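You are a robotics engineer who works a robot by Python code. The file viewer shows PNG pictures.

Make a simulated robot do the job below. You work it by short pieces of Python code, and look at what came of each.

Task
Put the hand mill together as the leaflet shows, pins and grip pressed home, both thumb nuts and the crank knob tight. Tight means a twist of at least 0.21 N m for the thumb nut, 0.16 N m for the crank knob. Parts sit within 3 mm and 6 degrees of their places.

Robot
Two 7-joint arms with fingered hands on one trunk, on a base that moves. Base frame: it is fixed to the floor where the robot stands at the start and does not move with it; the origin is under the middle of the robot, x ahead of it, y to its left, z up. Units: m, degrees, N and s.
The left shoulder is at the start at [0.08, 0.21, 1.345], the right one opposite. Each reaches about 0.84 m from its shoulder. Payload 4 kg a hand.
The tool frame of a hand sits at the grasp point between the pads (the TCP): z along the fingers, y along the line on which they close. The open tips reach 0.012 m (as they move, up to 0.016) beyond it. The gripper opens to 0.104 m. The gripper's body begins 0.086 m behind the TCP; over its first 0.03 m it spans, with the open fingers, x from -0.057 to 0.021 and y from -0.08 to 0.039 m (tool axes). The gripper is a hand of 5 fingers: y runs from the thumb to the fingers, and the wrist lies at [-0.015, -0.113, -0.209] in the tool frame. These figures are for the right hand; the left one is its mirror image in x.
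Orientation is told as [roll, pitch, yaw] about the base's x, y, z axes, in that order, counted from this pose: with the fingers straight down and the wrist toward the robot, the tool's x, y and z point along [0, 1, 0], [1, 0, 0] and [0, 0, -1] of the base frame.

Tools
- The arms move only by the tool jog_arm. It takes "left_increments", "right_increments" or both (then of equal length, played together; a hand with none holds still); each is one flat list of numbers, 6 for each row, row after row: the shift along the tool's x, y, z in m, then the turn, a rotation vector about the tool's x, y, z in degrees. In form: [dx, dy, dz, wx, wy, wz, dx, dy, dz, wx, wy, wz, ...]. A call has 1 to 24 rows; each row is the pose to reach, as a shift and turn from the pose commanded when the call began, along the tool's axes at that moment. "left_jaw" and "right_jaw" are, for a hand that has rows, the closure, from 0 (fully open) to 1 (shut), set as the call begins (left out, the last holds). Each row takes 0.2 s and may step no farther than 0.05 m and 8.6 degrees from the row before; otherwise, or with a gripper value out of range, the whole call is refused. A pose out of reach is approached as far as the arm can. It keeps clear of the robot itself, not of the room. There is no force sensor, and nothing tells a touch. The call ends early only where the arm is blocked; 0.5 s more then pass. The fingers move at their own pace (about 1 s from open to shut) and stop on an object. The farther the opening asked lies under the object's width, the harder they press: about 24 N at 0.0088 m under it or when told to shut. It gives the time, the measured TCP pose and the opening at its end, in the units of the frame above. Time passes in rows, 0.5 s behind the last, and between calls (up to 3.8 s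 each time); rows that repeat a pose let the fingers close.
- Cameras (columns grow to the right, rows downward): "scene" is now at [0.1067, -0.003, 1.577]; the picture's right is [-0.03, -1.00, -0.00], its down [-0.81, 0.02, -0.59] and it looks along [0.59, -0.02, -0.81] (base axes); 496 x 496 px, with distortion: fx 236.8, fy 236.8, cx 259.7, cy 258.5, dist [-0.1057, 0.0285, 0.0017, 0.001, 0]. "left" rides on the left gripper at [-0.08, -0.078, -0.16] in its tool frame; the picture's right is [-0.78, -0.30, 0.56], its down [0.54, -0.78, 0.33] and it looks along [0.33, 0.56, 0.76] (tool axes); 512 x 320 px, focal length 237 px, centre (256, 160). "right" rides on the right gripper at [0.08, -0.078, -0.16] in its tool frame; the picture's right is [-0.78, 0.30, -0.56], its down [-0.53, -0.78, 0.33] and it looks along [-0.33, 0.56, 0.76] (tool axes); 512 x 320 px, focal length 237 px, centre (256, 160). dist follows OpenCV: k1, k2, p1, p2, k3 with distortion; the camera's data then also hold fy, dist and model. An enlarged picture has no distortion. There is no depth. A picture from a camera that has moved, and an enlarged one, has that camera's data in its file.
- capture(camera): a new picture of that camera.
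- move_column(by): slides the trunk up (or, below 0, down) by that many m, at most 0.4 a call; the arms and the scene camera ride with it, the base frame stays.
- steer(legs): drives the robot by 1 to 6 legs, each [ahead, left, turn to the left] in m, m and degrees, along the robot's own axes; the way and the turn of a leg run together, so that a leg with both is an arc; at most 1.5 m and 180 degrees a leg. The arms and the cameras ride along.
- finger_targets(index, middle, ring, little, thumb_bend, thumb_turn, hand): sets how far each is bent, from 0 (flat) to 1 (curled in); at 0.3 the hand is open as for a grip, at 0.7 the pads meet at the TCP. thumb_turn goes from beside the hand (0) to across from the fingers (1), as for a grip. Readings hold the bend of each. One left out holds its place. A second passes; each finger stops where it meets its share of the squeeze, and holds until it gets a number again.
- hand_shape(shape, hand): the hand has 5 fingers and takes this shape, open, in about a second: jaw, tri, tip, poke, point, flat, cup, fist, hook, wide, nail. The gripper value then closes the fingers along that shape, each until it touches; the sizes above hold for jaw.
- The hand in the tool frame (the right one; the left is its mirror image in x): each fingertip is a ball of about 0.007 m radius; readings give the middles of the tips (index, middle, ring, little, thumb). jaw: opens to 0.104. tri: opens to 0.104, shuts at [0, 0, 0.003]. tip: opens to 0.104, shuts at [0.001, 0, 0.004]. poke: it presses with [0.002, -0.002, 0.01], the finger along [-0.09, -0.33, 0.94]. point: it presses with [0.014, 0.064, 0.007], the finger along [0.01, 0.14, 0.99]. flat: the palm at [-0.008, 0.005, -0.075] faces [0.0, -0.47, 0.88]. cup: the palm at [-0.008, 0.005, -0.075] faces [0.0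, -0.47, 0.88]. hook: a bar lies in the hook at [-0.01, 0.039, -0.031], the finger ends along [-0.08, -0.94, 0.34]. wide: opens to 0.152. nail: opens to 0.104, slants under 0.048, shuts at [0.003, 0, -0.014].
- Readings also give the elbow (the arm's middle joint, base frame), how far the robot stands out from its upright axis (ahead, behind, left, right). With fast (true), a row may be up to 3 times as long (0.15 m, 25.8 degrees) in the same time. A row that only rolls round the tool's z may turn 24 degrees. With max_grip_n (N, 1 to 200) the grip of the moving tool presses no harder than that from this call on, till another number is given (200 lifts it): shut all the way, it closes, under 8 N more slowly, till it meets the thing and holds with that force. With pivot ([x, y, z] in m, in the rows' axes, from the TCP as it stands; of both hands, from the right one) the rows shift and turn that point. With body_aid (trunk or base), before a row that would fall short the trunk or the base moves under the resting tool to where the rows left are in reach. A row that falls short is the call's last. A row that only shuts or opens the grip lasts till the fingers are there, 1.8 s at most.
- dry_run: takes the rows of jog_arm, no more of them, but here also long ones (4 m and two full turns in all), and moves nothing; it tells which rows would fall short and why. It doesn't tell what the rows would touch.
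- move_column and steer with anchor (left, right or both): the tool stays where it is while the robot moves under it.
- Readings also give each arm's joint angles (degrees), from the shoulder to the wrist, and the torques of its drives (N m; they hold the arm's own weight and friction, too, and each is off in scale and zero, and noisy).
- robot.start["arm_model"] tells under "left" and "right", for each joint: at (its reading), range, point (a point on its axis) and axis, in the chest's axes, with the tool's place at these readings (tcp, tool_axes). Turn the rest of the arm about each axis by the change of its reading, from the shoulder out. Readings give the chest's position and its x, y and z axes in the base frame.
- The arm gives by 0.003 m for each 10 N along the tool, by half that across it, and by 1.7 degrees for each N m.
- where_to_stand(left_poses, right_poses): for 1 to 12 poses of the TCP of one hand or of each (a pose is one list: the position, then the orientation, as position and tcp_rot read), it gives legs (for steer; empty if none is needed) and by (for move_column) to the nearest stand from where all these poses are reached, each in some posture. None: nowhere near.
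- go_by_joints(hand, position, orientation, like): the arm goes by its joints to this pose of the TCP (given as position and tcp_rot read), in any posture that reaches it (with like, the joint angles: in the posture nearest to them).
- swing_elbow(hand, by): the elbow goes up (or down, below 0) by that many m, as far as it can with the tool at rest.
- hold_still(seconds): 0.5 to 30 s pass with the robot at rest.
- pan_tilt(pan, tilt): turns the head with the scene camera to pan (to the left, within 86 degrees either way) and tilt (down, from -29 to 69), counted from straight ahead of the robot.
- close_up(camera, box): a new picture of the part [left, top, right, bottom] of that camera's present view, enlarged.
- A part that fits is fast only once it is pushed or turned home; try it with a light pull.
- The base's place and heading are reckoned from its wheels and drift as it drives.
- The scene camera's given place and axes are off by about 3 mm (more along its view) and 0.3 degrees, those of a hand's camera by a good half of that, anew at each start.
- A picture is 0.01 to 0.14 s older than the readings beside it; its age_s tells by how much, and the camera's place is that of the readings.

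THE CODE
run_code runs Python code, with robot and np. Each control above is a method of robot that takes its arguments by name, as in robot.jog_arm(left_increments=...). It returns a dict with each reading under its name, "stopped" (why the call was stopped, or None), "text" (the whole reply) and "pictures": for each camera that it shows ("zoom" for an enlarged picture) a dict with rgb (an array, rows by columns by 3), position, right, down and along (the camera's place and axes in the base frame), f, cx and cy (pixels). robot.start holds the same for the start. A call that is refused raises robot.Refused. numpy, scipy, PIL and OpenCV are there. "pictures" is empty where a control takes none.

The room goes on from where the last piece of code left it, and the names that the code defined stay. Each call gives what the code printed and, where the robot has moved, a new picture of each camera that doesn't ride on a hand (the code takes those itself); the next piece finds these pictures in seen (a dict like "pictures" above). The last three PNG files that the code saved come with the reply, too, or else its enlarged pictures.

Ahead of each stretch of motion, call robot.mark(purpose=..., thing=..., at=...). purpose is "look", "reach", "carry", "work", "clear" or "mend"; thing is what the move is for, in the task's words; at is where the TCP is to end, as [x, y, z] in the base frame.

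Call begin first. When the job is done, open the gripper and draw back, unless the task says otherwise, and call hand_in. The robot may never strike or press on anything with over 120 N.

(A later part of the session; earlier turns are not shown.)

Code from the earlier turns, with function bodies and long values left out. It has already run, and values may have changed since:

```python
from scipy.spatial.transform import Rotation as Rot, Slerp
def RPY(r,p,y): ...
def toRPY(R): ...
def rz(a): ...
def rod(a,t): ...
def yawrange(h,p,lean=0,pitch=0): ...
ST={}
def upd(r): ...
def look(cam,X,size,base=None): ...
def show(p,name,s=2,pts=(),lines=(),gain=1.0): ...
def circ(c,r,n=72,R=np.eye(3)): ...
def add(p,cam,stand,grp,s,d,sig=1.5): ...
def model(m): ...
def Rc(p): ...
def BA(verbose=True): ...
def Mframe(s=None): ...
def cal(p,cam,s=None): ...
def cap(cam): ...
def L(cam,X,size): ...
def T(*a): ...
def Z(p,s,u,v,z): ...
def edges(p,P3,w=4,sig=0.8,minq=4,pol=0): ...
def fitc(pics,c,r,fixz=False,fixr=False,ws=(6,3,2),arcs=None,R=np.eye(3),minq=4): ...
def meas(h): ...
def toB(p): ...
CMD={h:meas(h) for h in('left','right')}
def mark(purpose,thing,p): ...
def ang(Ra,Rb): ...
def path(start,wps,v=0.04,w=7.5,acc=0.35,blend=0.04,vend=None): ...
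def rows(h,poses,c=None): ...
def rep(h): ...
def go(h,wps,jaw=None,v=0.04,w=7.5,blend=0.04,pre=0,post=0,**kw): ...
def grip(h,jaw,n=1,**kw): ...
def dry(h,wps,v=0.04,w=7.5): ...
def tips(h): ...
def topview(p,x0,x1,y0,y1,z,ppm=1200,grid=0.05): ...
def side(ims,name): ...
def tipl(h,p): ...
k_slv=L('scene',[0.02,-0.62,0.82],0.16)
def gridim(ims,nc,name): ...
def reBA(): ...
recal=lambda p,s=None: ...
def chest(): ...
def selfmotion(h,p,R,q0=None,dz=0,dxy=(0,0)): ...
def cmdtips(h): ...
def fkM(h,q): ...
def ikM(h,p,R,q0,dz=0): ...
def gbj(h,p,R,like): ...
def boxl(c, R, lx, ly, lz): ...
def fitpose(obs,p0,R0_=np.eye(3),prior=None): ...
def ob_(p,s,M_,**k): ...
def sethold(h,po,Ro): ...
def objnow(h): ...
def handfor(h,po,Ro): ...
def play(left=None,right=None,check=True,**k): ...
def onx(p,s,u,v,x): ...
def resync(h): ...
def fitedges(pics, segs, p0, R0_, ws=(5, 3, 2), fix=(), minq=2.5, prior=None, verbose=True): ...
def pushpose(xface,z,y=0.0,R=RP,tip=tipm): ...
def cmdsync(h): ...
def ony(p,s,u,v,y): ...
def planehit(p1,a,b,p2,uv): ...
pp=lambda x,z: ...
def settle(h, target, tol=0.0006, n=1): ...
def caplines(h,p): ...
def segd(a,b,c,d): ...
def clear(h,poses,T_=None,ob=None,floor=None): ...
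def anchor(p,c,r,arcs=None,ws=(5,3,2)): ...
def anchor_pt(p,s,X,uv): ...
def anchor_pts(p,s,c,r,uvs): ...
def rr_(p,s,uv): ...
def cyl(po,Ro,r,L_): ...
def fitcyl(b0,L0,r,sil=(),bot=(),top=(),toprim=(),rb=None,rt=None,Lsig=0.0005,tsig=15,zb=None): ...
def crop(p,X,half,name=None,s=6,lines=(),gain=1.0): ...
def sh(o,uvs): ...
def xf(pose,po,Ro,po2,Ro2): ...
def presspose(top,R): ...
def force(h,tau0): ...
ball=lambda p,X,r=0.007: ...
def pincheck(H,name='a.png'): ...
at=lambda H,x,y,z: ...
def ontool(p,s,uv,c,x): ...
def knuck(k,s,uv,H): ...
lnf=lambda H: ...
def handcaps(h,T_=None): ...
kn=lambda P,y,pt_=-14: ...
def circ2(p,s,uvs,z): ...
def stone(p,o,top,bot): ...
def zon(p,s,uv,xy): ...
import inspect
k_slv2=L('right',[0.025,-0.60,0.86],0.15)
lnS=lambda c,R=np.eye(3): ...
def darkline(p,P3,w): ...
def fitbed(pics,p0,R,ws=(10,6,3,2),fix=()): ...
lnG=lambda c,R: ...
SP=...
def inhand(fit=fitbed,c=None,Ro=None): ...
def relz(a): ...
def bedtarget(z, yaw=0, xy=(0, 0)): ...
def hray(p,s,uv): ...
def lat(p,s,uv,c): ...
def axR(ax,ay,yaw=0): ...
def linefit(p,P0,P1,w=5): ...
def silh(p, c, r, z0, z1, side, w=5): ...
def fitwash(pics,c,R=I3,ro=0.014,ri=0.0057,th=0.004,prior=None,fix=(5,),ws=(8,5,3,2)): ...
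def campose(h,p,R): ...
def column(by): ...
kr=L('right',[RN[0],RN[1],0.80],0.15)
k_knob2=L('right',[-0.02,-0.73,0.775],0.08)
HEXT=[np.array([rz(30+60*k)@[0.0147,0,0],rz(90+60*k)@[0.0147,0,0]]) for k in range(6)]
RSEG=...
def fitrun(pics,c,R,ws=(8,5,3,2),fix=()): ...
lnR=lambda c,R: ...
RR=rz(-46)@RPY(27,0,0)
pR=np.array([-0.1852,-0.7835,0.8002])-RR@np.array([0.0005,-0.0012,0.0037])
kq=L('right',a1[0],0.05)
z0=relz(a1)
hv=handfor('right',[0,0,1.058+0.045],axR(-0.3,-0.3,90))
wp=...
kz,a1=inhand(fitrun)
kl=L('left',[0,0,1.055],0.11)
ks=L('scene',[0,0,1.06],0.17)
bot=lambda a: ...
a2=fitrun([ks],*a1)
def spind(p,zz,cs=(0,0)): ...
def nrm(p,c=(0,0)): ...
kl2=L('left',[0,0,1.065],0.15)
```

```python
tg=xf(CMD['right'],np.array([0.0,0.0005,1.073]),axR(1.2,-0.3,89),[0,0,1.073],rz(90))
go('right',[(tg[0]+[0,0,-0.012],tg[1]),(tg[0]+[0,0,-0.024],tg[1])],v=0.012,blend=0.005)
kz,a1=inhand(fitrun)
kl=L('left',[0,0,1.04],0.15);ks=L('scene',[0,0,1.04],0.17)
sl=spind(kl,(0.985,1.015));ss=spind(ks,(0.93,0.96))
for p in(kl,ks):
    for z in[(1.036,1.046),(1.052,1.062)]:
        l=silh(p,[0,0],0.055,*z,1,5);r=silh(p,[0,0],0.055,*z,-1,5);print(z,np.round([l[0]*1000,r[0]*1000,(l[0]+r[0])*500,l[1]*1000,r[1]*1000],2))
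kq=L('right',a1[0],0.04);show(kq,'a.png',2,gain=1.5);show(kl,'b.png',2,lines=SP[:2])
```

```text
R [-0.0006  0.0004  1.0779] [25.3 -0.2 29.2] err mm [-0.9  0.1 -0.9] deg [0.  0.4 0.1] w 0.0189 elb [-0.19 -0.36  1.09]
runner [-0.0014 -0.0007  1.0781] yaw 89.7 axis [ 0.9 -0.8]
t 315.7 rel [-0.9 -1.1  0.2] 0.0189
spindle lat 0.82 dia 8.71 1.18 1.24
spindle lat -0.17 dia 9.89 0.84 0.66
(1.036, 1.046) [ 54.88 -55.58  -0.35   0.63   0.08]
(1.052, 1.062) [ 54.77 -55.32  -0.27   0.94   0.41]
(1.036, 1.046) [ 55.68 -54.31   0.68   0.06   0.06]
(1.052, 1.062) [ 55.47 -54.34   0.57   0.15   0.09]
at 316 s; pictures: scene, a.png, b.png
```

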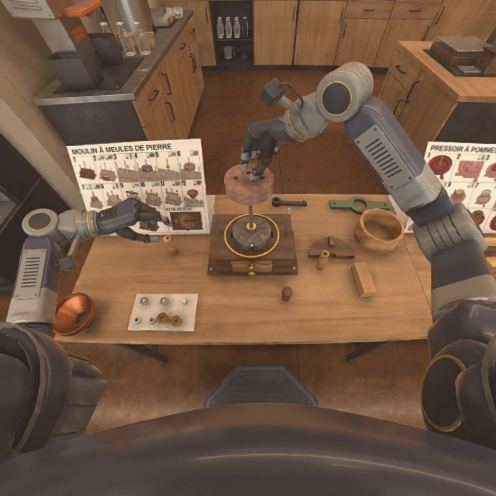

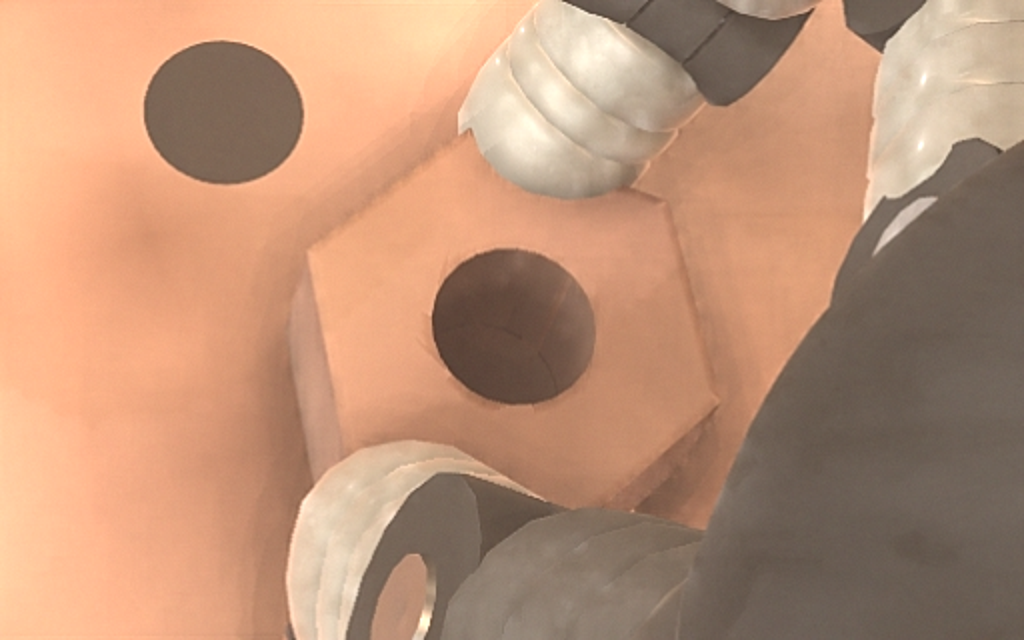

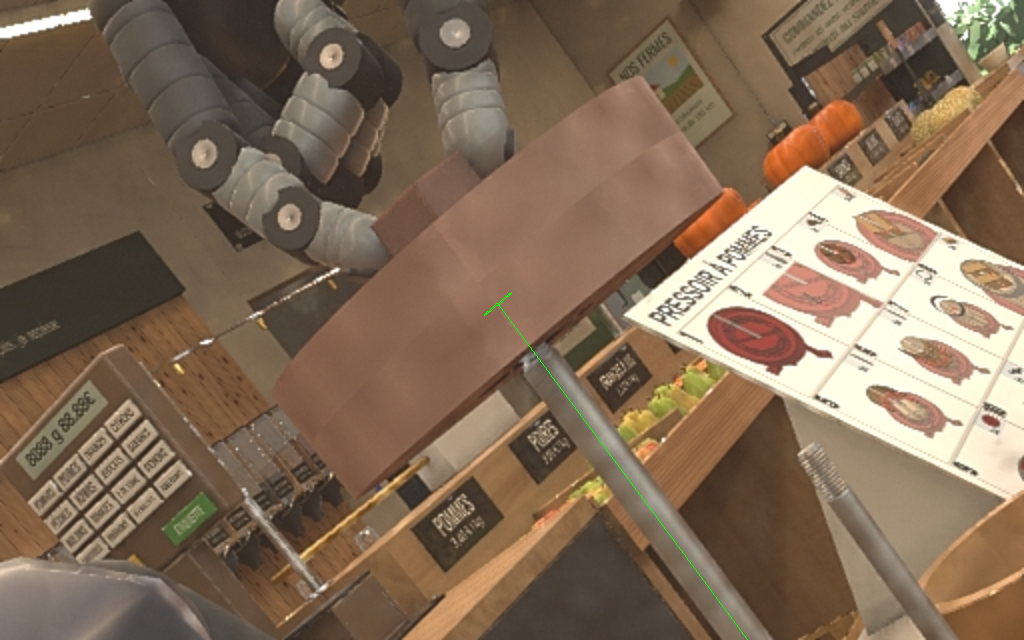

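```python
p_,R_=CMD['right'];p_=p_+[0.0003,-0.0006,0]
go('right',[(p_+[0,0,-0.002],R_),(p_+[0,0,-0.036],R_)],v=0.009,blend=0)
kz,a1=inhand(fitrun)
if meas('right')[0][2]-CMD['right'][0][2]<0.003 and relz(a1)<0.002:
    go('right',[(np.array([p_[0],p_[1],0.935]),R_),(np.array([p_[0],p_[1],0.9228]),R_)],v=0.022)
    kz,a1=inhand(fitrun)
kl=L('left',[0,0,0.89],0.15);ks=L('scene',[0,0,0.89],0.17)
show(kl,'a.png',2,lines=bot(a1),gain=1.3);show(ks,'b.png',2,lines=lnR(*a1))
```

```text
R [-0.0007 -0.0002  1.0443] [25.3 -0.2 29.2] err mm [-1.3  0.1  1.5] deg [0.  0.4 0.1] w 0.0189 elb [-0.2  -0.36  1.07]
runner [-0.001  -0.0001  1.0427] yaw 89.7 axis [ 1.  -1.2]
t 317.3 rel [-0.3  0.  -1.6] 0.0189
R [ 0.0006 -0.0002  0.9247] [25.2 -0.5 29.2] err mm [0.  0.1 1.9] deg [0.1 0.1 0.1] w 0.019 elb [-0.24 -0.36  1.01]
runner [-0.0017  0.0001  0.9245] yaw 89.5 axis [-0.2 -0.4]
t 319.3 rel [-2.4  0.3 -0.2] 0.019
at 319 s; pictures: scene, a.png, b.png
```

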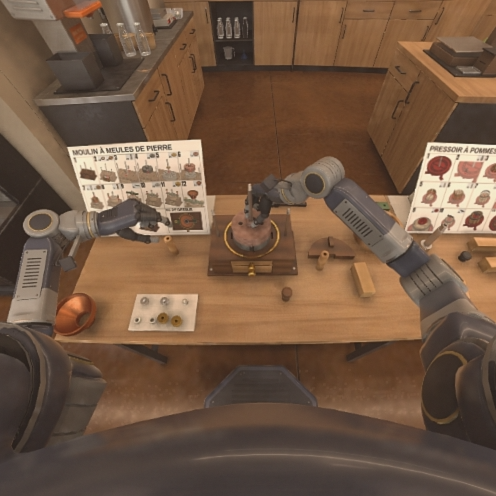

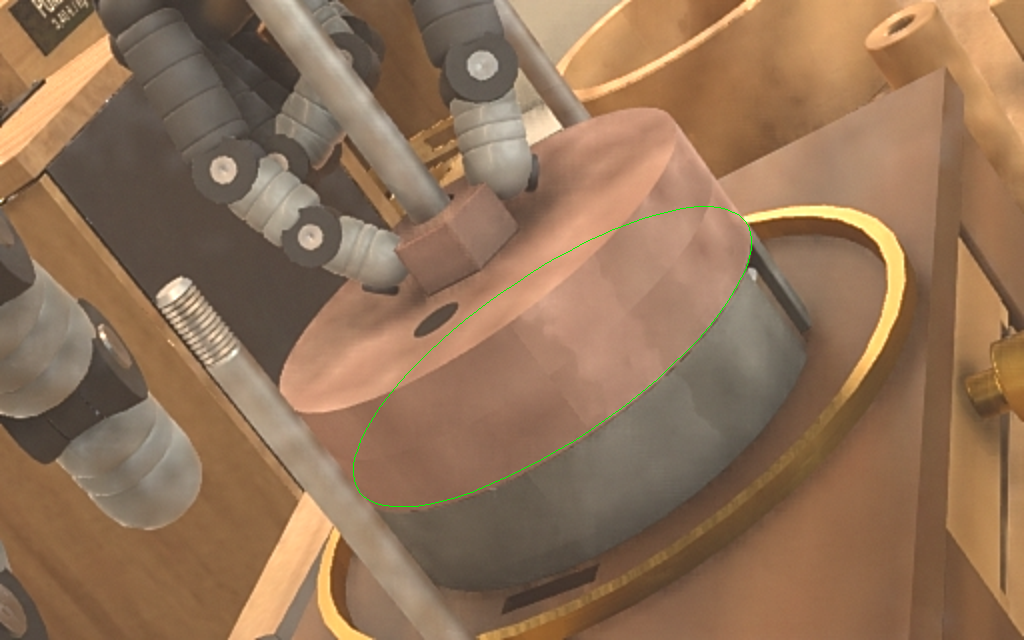

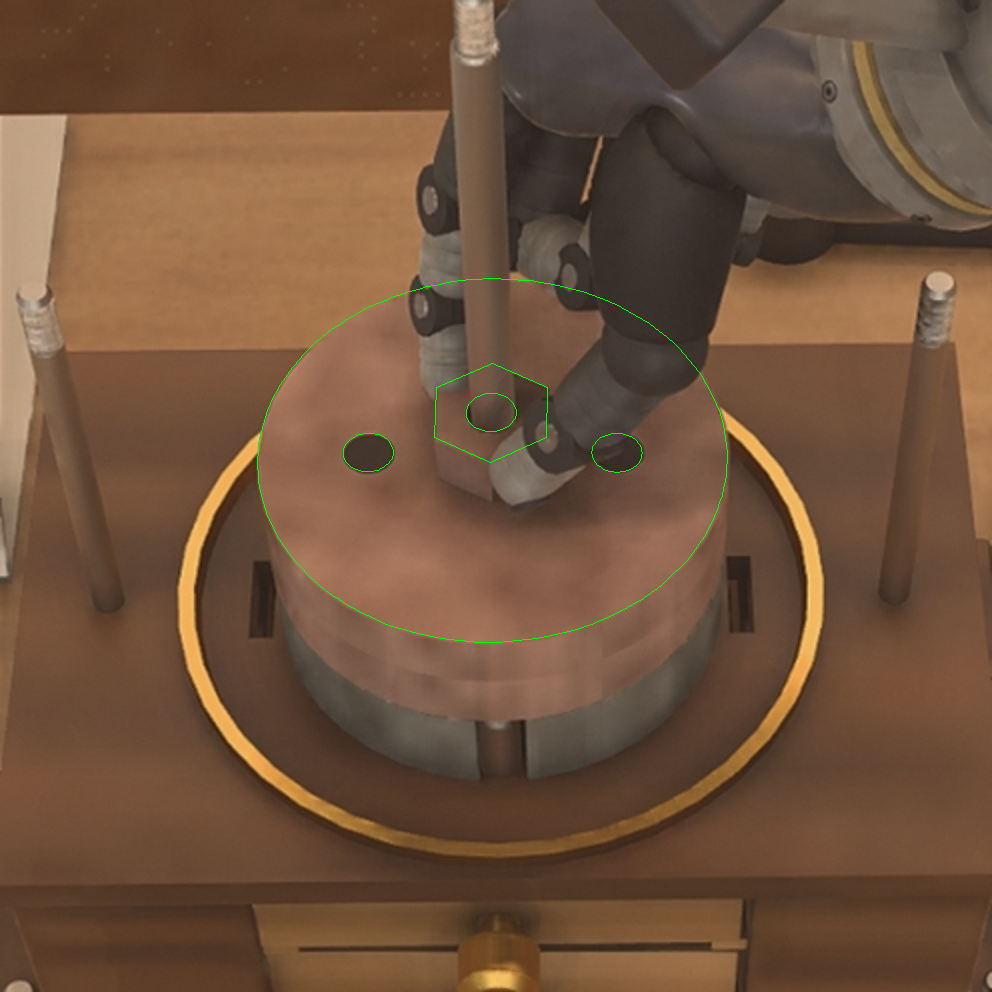

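```python
slv=np.array([0.025,-0.60,0.82])
s_l=L('left',slv,0.16);s_r=L('right',slv,0.16);s_s=L('scene',slv,0.16)
show(k_slv2,'a.png',2);show(s_l,'b.png',2);show(recal(k_slv,'scene') if 0 else s_s,'c.png',2)
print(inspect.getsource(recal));print(s_r['position'])
```

```text
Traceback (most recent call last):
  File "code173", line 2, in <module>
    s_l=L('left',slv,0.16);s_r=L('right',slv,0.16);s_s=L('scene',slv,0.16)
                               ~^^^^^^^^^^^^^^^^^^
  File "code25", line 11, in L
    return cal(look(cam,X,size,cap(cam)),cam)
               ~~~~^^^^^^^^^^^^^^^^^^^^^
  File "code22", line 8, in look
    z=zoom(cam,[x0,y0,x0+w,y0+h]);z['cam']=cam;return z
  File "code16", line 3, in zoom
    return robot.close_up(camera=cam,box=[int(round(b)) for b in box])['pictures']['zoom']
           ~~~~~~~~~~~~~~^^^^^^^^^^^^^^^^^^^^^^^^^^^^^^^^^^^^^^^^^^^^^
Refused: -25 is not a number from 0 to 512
at 319 s; pictures: 898_zoom.png
```

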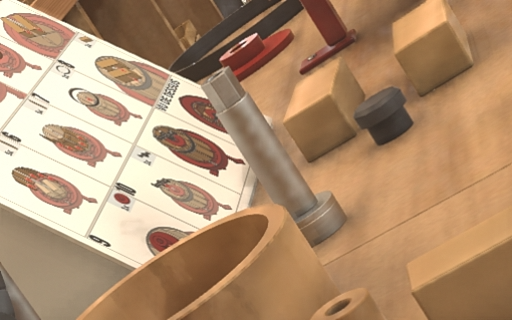

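```python
show(k_slv2,'a.png',2);show(s_l,'b.png',2)
k_slv3=recal(k_slv);show(k_slv3,'c.png',2)
print(k_slv2['position'],s_l['position'],k_slv3['position'])
```

```text
[-0.228  -0.5419  1.0159] [-0.1869  0.3492  1.028 ] [-0.4264 -0.0201  1.5725]
at 319 s; pictures: a.png, b.png, c.png
```

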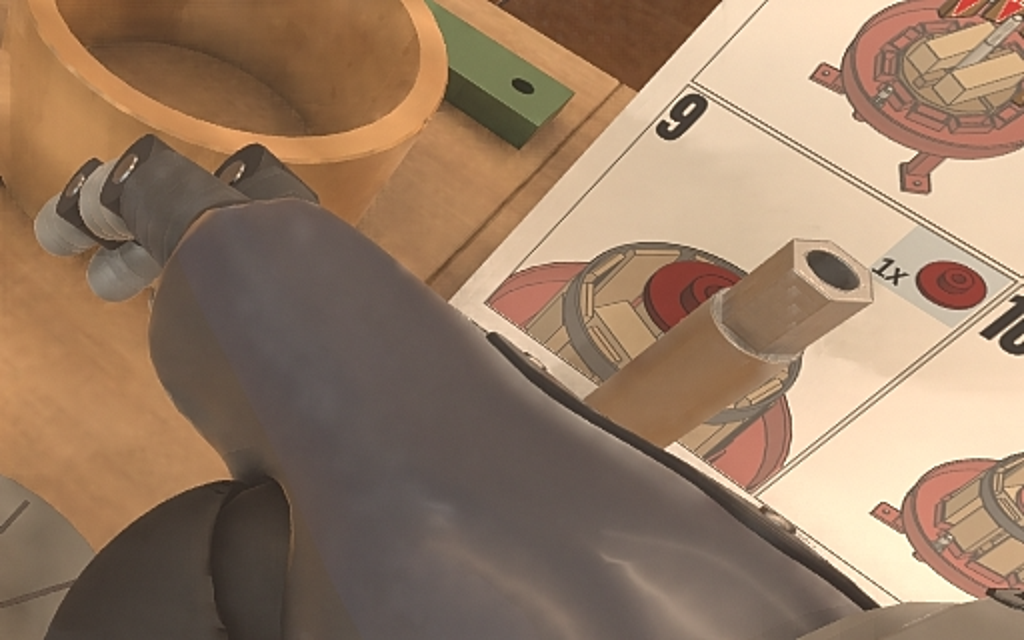

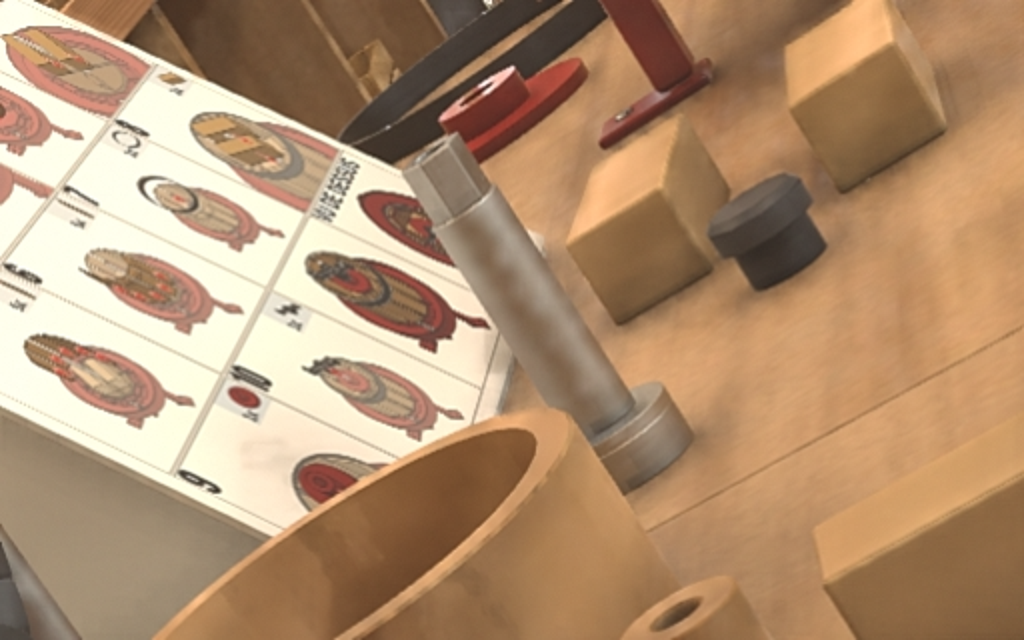

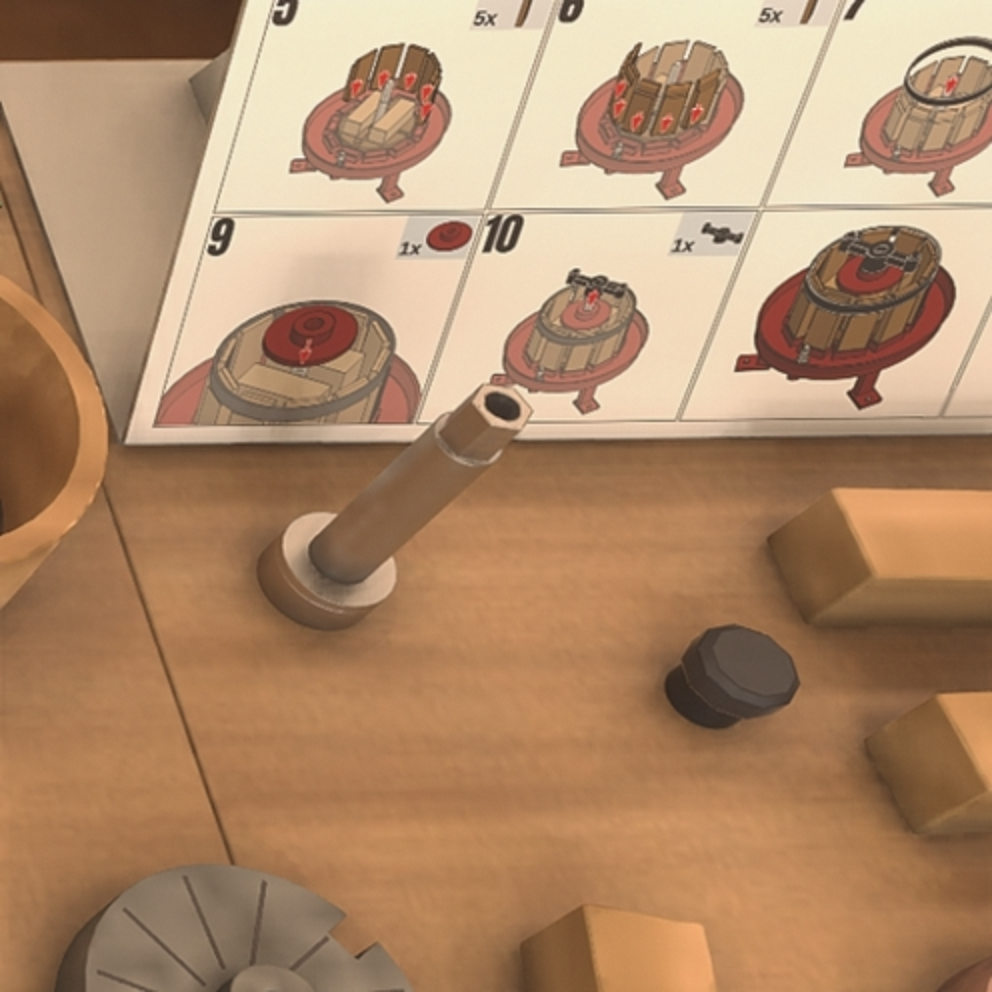

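```python
top=T((k_slv2,2,833,270),(s_l,2,432,151),(k_slv3,2,503,407));print(top)
top=top[0] if isinstance(top,tuple) else top
hv_=[(793,238),(831,240),(872,275),(872,302),(834,302),(793,264)]
P_=np.array([Z(k_slv2,2,u,v,top[2]) for u,v in hv_]);c_s=P_.mean(0);d=P_-c_s;print(c_s,np.round(np.hypot(d[:,0],d[:,1]),4),np.round(np.degrees(np.arctan2(d[:,1],d[:,0])),1))
for nm,uv in dict(hexbase=(466,209),foottop=(618,428),footbot=(650,460)).items(): print(nm,zon(s_l,2,uv,top[:2]))
print([round(lat(s_l,2,uv,top)*1000,1) for uv in[(434,230),(497,187),(660,383),(692,436)]])
print('knob',T((k_knob2,2,418,356),(s_l,2,757,200),(k_slv3,2,742,662)))
for nm,uv in dict(knobtop=(757,200),headbot=(768,228),foot=(789,262)).items(): print(nm,zon(s_l,2,uv,[-0.02,-0.73]))
```

```text
(array([ 0.0169, -0.5944,  0.8798]), [0.0001, 0.0008, 0.0008])
[ 0.0169 -0.5944  0.8798] [0.0099 0.0101 0.0095 0.0097 0.0104 0.0093] [  76.6   17.8  -47.4 -103.9 -161.8  131.7]
hexbase [ 0.017  -0.5944  0.8586]
foottop [ 0.0144 -0.5949  0.7733]
footbot [ 0.0117 -0.5955  0.7589]
[np.float64(-10.8), np.float64(10.5), np.float64(19.4), np.float64(19.0)]
knob (array([-0.0317, -0.7177,  0.7856]), [0.0014, 0.0025, 0.0022])
knobtop [-0.0322 -0.7317  0.7821]
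headbot [-0.0306 -0.7315  0.7717]
foot [-0.0307 -0.7315  0.7576]
at 319 s; pictures: none, as the robot has not moved
```

```python
p_,R_=CMD['right']
RS=rz(-14.5)@RPY(30,0,0);cS=np.array([0.0169,-0.5944,0.8798]);PIN2=np.array([0.0003,-0.0008,0.0037])
pS=cS+[0,0,-0.011]-RS@PIN2
out=p_+[0.014,-0.026,0.025]
wp=[(out,R_),(out+[0.002,-0.006,0.06],R_),(np.array([0.0,-0.2,1.02]),rz(20)@RPY(27,0,0)),(pS+[-0.005,0.05,0.085],RS),(pS+[0,0,0.04],RS)]
RS2=rz(29.5)@RPY(30,0,0)
dry('right',wp+[(pS,RS),(pS+[0,0.02,0.15],RS),(np.array([0,-0.2,1.175]),rz(15)@RPY(30,0,0)),(np.array([0,0,1.175]),RS2),(np.array([0,0,1.02]),RS2)])
mark('clear','runner stone',out)
grip('right',0.6)
print(clear('right',path(CMD['right'],wp,0.04,7.5,blend=0.03)))
mark('reach','drive sleeve',pS)
go('right',wp,blend=0.03,jaw=0.6)
s_r=L('right',cS,0.08);s_l=L('left',cS-[0,0,0.03],0.16)
HEXS=[np.array([rz(60*k)@[0.0098,0,0],rz(60+60*k)@[0.0098,0,0]]) for k in range(6)]
lnV=lambda c,R:[c+S@R.T for S in HEXS]+[circ(c,0.0057,40,R),circ(c-R[:,2]*0.105,0.0193,60,R),circ(c-R[:,2]*0.1195,0.0193,60,R),circ(c-R[:,2]*0.0212,0.0106,40,R)]
show(s_r,'a.png',2,lines=lnV(cS,rz(15.5)),pts=tips('right'));show(s_l,'b.png',2,lines=lnV(cS,rz(15.5)))
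ks=L('scene',[0,0,0.9],0.17);a2=fitrun([ks],[0,0,0.9235],rz(89.5));show(ks,'c.png',2,lines=lnR(*a2))
```

```text
44 rows: every row is in reach
right fingertips at the last pose, as now bent (base frame): [[0.674, -0.211, 1.017], [0.672, -0.167, 1.068], [0.665, -0.15, 1.065], [0.658, -0.139, 1.064], [0.703, -0.194, 1.019]]
R [ 0.0001 -0.0009  0.9224] [25.3 -0.2 29.2] err mm [-0.5 -0.6 -0.4] deg [0.  0.4 0.1] w 0.0406 elb [-0.24 -0.36  1.01]
{'spindle': (0.0165, 'f0', 0), 'studL': (0.0841, 'f0', 0), 'studR': (0.0324, 'f3', 0)}
R [ 0.0182 -0.5988  0.9117] [ 30.    0.3 -14.3] err mm [ 1.  -2.1 -0.2] deg [0.1 0.3 0.2] w 0.0406 elb [-0.34 -0.48  1.06]
runner [-0.0035 -0.      0.9263] yaw 89.7 axis [-0.4 -0.2]
at 325 s; pictures: scene, a.png, b.png, c.png
```

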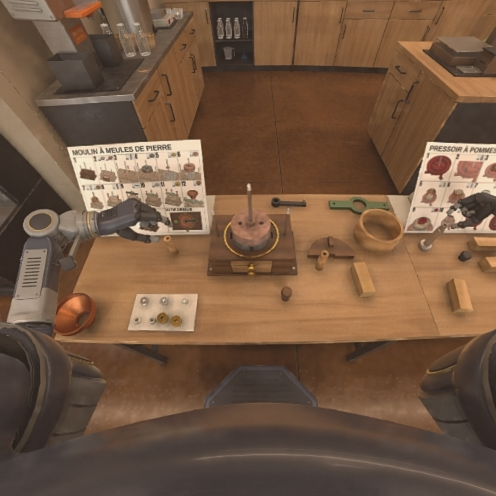

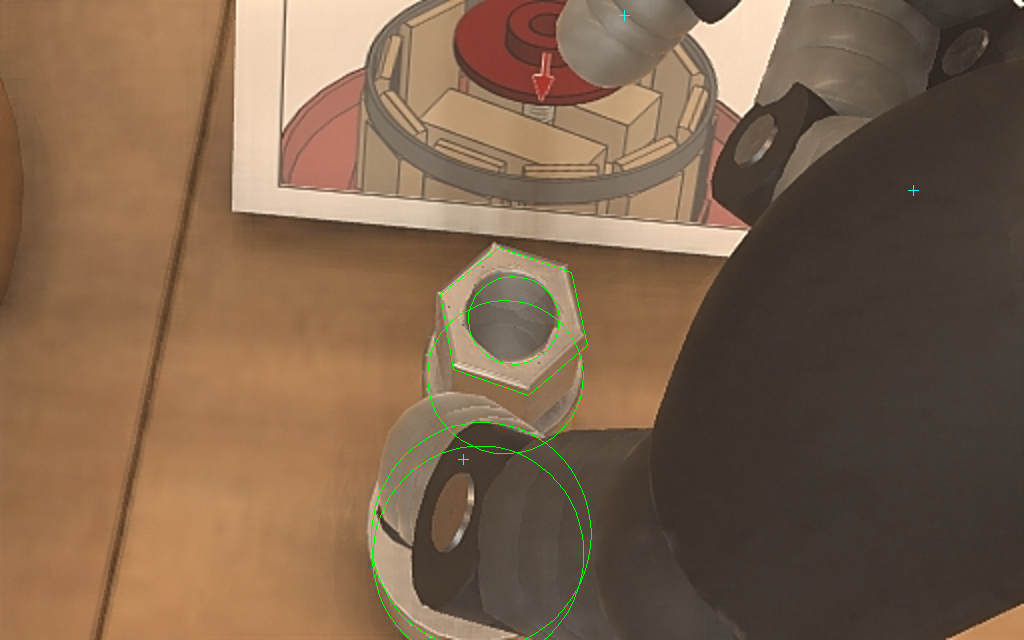

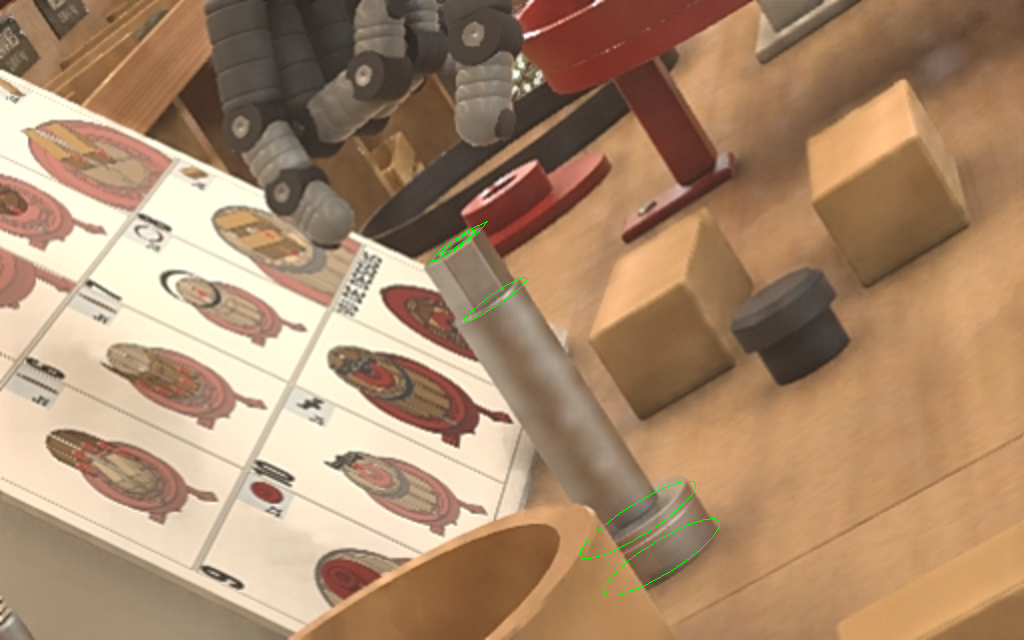

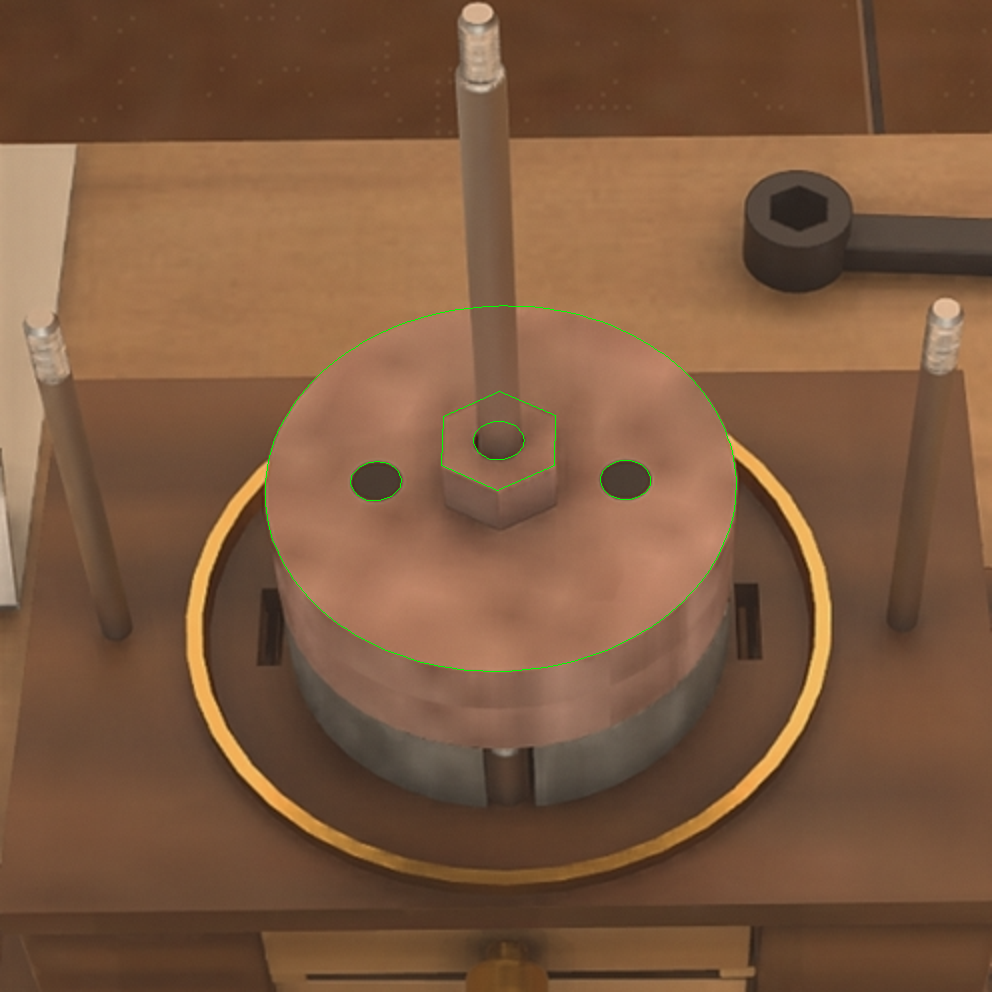

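```python
pS=pS+[-0.0005,0.0018,0]
go('right',[(pS,RS)],v=0.018,jaw=0.7)
grip('right',1.0,n=2,max_grip_n=16)
print(ST['right_fingertips'][0],ST['right_fingertips'][4],ST['right_width'])
mark('carry','drive sleeve',[0,0,1.02])
go('right',[(pS+[0,0,0.07],RS)],v=0.025)
print(ST['right_fingertips'][0],ST['right_fingertips'][4],ST['right_width'])
c0=cS+[0,0,0.07]
s_r=L('right',c0,0.06);s_l=L('left',c0-[0,0,0.05],0.16);s_s=L('scene',c0-[0,0,0.05],0.16)
show(s_r,'a.png',2,lines=lnV(c0,rz(15.5)),pts=tips('right'));show(s_l,'b.png',2,lines=lnV(c0,rz(15.5)));show(s_s,'c.png',2,lines=lnV(c0,rz(15.5)))
```

```text
R [ 0.0159 -0.5939  0.8725] [ 29.9   0.4 -14.1] err mm [-0.7  1.   0.6] deg [0.  0.4 0.4] w 0.032 elb [-0.35 -0.48  1.04]
R [ 0.0161 -0.5938  0.8723] [ 30.    0.3 -14.1] err mm [-0.5  1.1  0.4] deg [0.1 0.3 0.4] w 0.0094 elb [-0.35 -0.48  1.04]
[0.0021, 0.0115, 0.0047] [0.0002, -0.0141, 0.0026] 0.0094
R [ 0.0171 -0.5948  0.9421] [ 29.9   0.3 -14.2] err mm [0.5 0.1 0.2] deg [-0.   0.3  0.3] w 0.0095 elb [-0.35 -0.49  1.06]
[0.0021, 0.0123, 0.0039] [0.0009, -0.0139, 0.0026] 0.0095
at 331 s; pictures: scene, a.png, b.png, c.png
```

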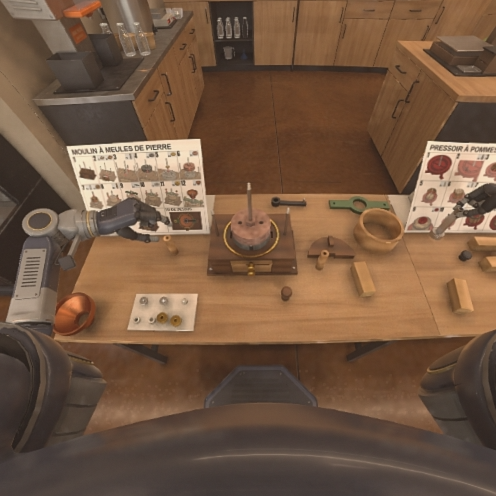

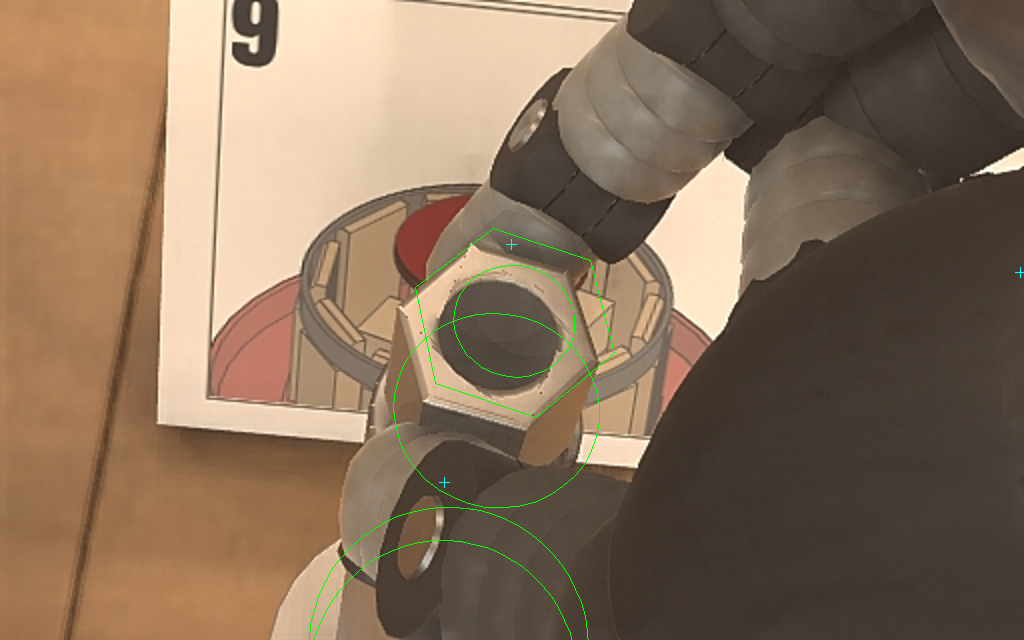

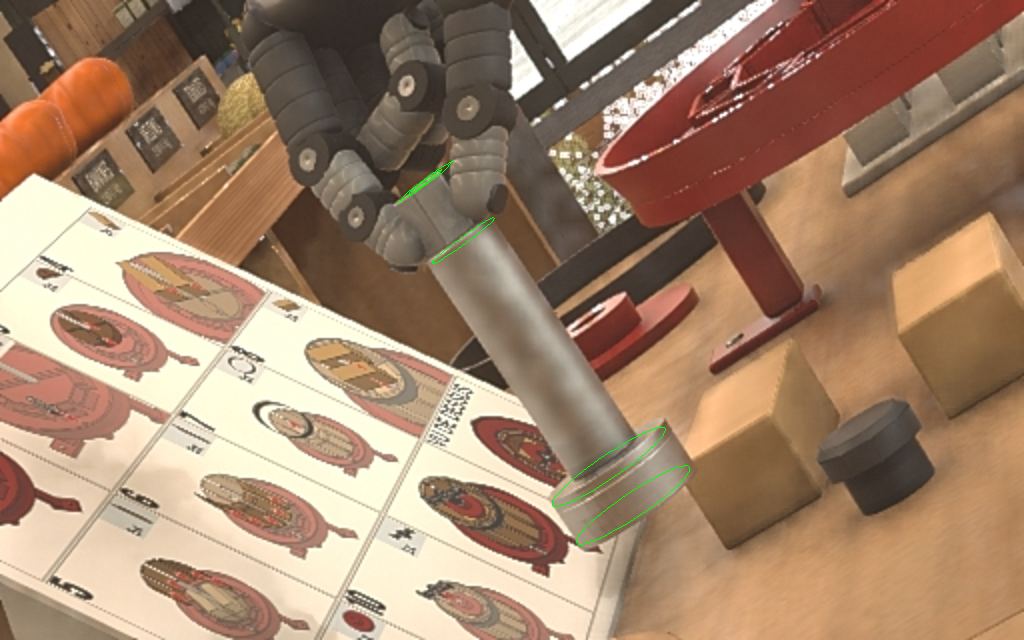

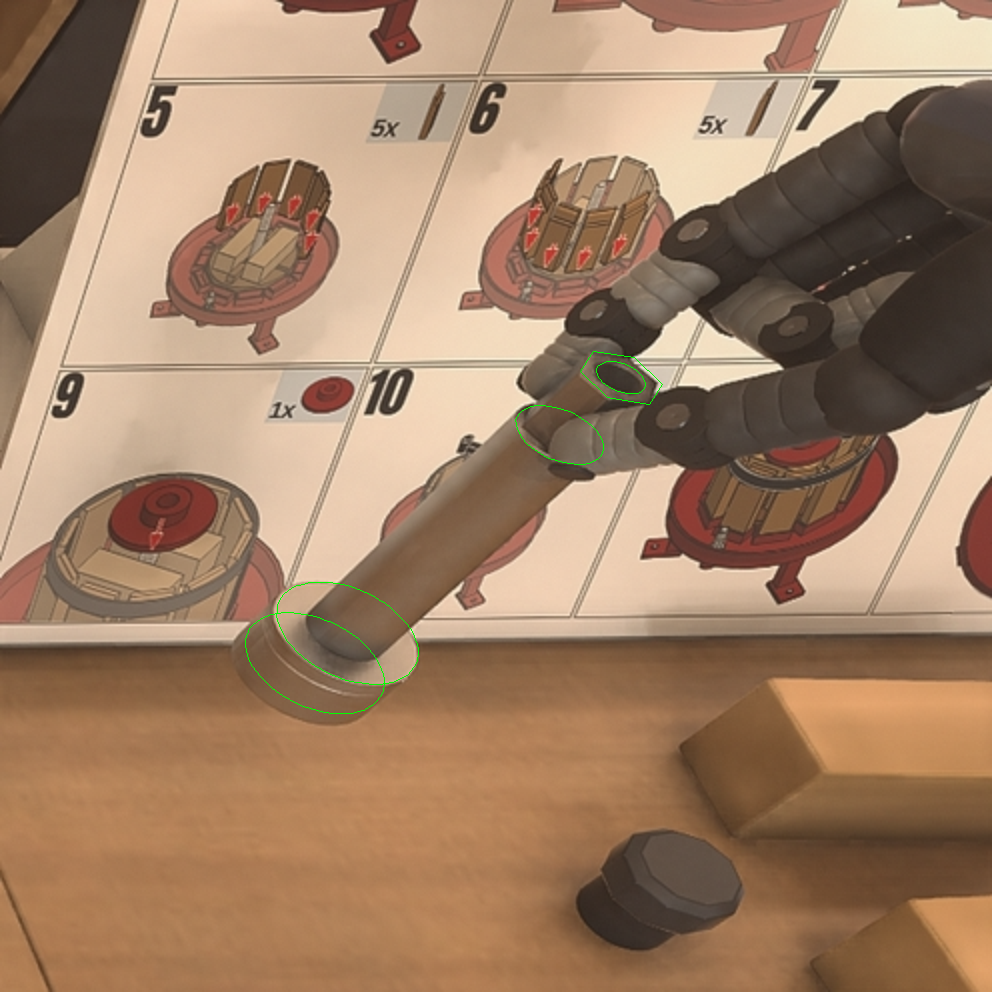

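```python
SSEG=[S*0.99 for S in HEXS]+[circ([0,0,0],0.0057,40)]
def fitslv(pics,c,R,fix=(3,4),ws=(8,5,3,2)):
    c,R=fitedges(pics,[SSEG]*len(pics),c,R,ws=ws,fix=fix,minq=3,verbose=False)
    print('sleeve',np.round(c,4),'yaw',round(Rot.from_matrix(R).as_euler('zyx',degrees=True)[0],1));return c,R
a1=fitslv([s_r],Z(s_r,2,499,335,0.9498),rz(15.5),fix=(2,3,4))
sethold('right',*a1)
hv=handfor('right',[0,0,1.178],rz(60));print(hv[0],toRPY(hv[1]))
wp=[(pS+[0,0.05,0.17],RS),(hv[0]+[0,-0.22,0.005],rz(12)@RPY(30,0,0)),(hv[0]+[0,-0.04,0.006],hv[1]),hv]
go('right',wp,v=0.036,w=5.5,blend=0.07)
print(ST['right_joint angles'])
c0,Ro=objnow('right')
s_r=L('right',c0,0.06);s_l=L('left',[0,0,1.10],0.15);s_s=L('scene',[0,0,1.10],0.15);s_l2=L('left',[0,0,1.055],0.05)
a1=fitslv([s_r],c0,Ro,fix=(2,3,4))
show(s_l2,'a.png',2,lines=SP[:2],gain=1.5);show(s_l,'b.png',2,lines=lnV(*a1)+SP[:2]);show(s_s,'c.png',2,lines=lnV(*a1)+SP[:2])
```

```text
sleeve [ 0.0152 -0.593   0.9498] yaw 18.9
[ 0.0026 -0.0002  1.1703] [29.9     0.3    26.9115]
R [0.0022 0.0039 1.1718] [30.   0.5 26.9] err mm [-0.4  4.1  1.5] deg [-0.   0.2  0. ] w 0.0098 elb [-0.17 -0.36  1.17]
[21.3, 88.8, -52.1, 79.5, 85.4, -81.1, 38.5]
sleeve [0.0005 0.0031 1.1795] yaw 58.6
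at 336 s; pictures: scene, a.png, b.png, c.png
```

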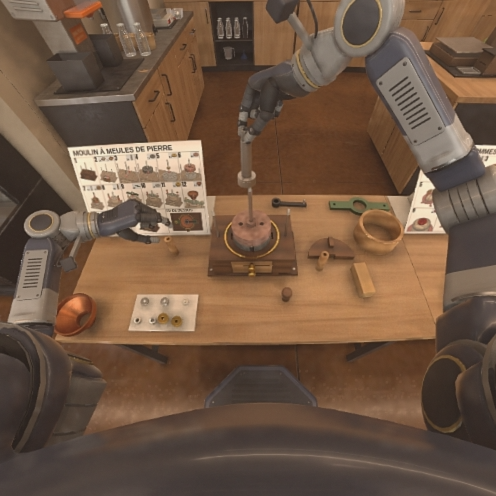

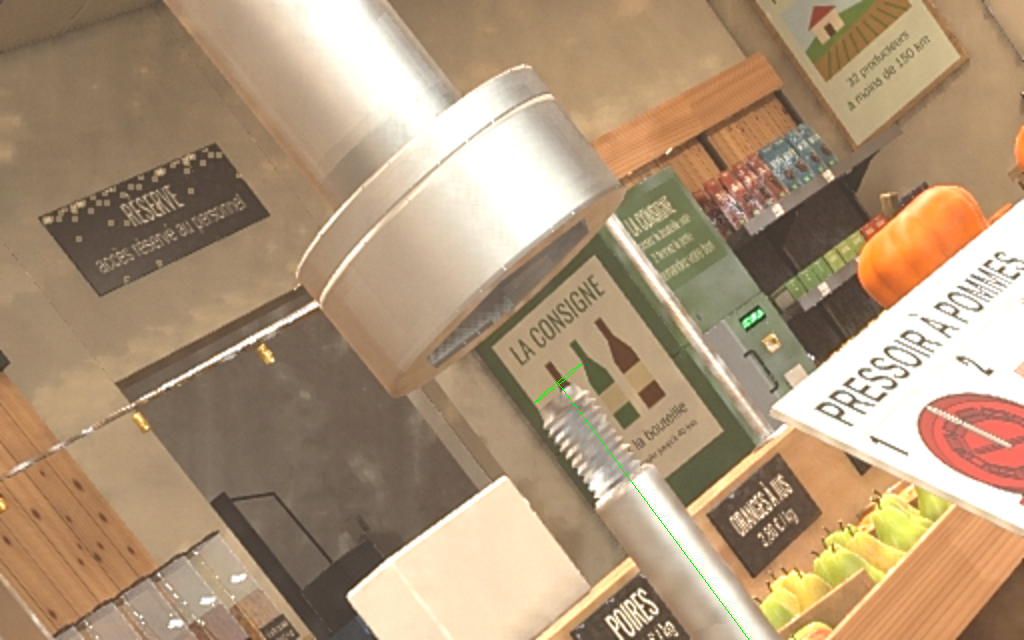

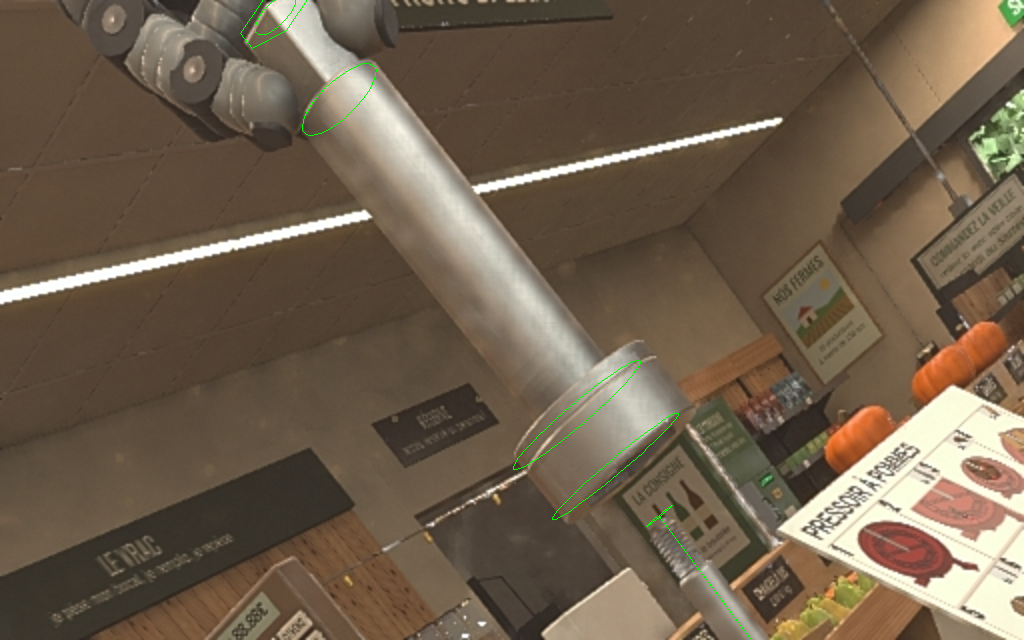

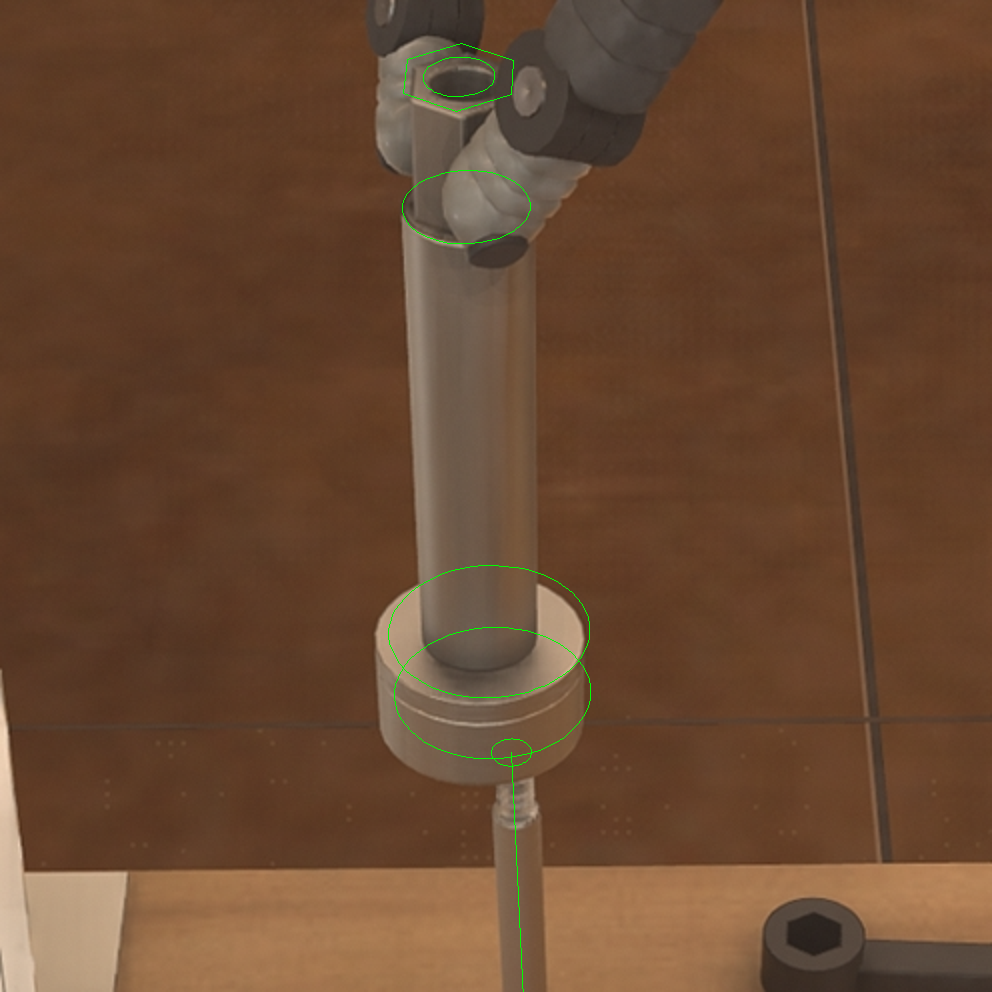

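```python
print('socket',[round(lat(s_l2,2,uv,[0,0])*1000,1) for uv in[(428,358),(586,226)]],'foot',[round(lat(s_l2,2,uv,[0,0])*1000,1) for uv in[(390,392),(624,190),(297,272),(530,66)]])
print('spindle',[round(lat(s_l2,2,uv,[0,0])*1000,1) for uv in[(598,508),(652,466),(700,628),(757,595)]])
print([np.round(zon(s_l2,2,uv,[-0.001,0.005])[2],4) for uv in[(507,292),(413,169),(438,198)]])
def tube(pl,ps,r,zs,c=(0,0),w=8):
    out=[]
    for z in zs:
        b=[]
        for p in(pl,ps):
            l=silh(p,c,r,*z,1,w);rr=silh(p,c,r,*z,-1,w);b.append((l[0]+rr[0])/2);print('  ',z,np.round([l[0]*1000,rr[0]*1000,l[1]*1000,rr[1]*1000],2))
        out.append(np.r_[np.array(c)+np.linalg.solve([nrm(pl),nrm(ps)],b),np.mean(z)])
    print(np.round(out,4));return np.array(out)
tb=tube(s_l,s_s,0.0108,[(1.085,1.105),(1.125,1.145)],(-0.001,0.004))
sp=tube(s_l2,s_s,0.005,[(1.015,1.027)],(0,0),6)
```

```text
socket [np.float64(-11.8), np.float64(15.1)] foot [np.float64(-18.5), np.float64(21.7), np.float64(-18.7), np.float64(21.3)]
spindle [np.float64(-5.7), np.float64(3.4), np.float64(-4.4), np.float64(4.4)]
[np.float64(1.0578), np.float64(1.077), np.float64(1.0723)]
   (1.085, 1.105) [  9.65 -12.32   0.7    1.18]
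   (1.085, 1.105) [ 11.63 -10.71   0.27   0.2 ]
   (1.125, 1.145) [ 10.91 -11.13   0.76   0.16]
   (1.125, 1.145) [ 10.46 -11.66   0.18   0.17]
[[-0.0027  0.0044  1.095 ]
 [-0.0008  0.0034  1.135 ]]
   (1.015, 1.027) [ 6.21 -3.67  0.26  0.78]
   (1.015, 1.027) [ 4.79 -5.41  0.05  0.05]
[[ 0.0016 -0.0002  1.021 ]]
at 336 s; pictures: none, as the robot has not moved
```

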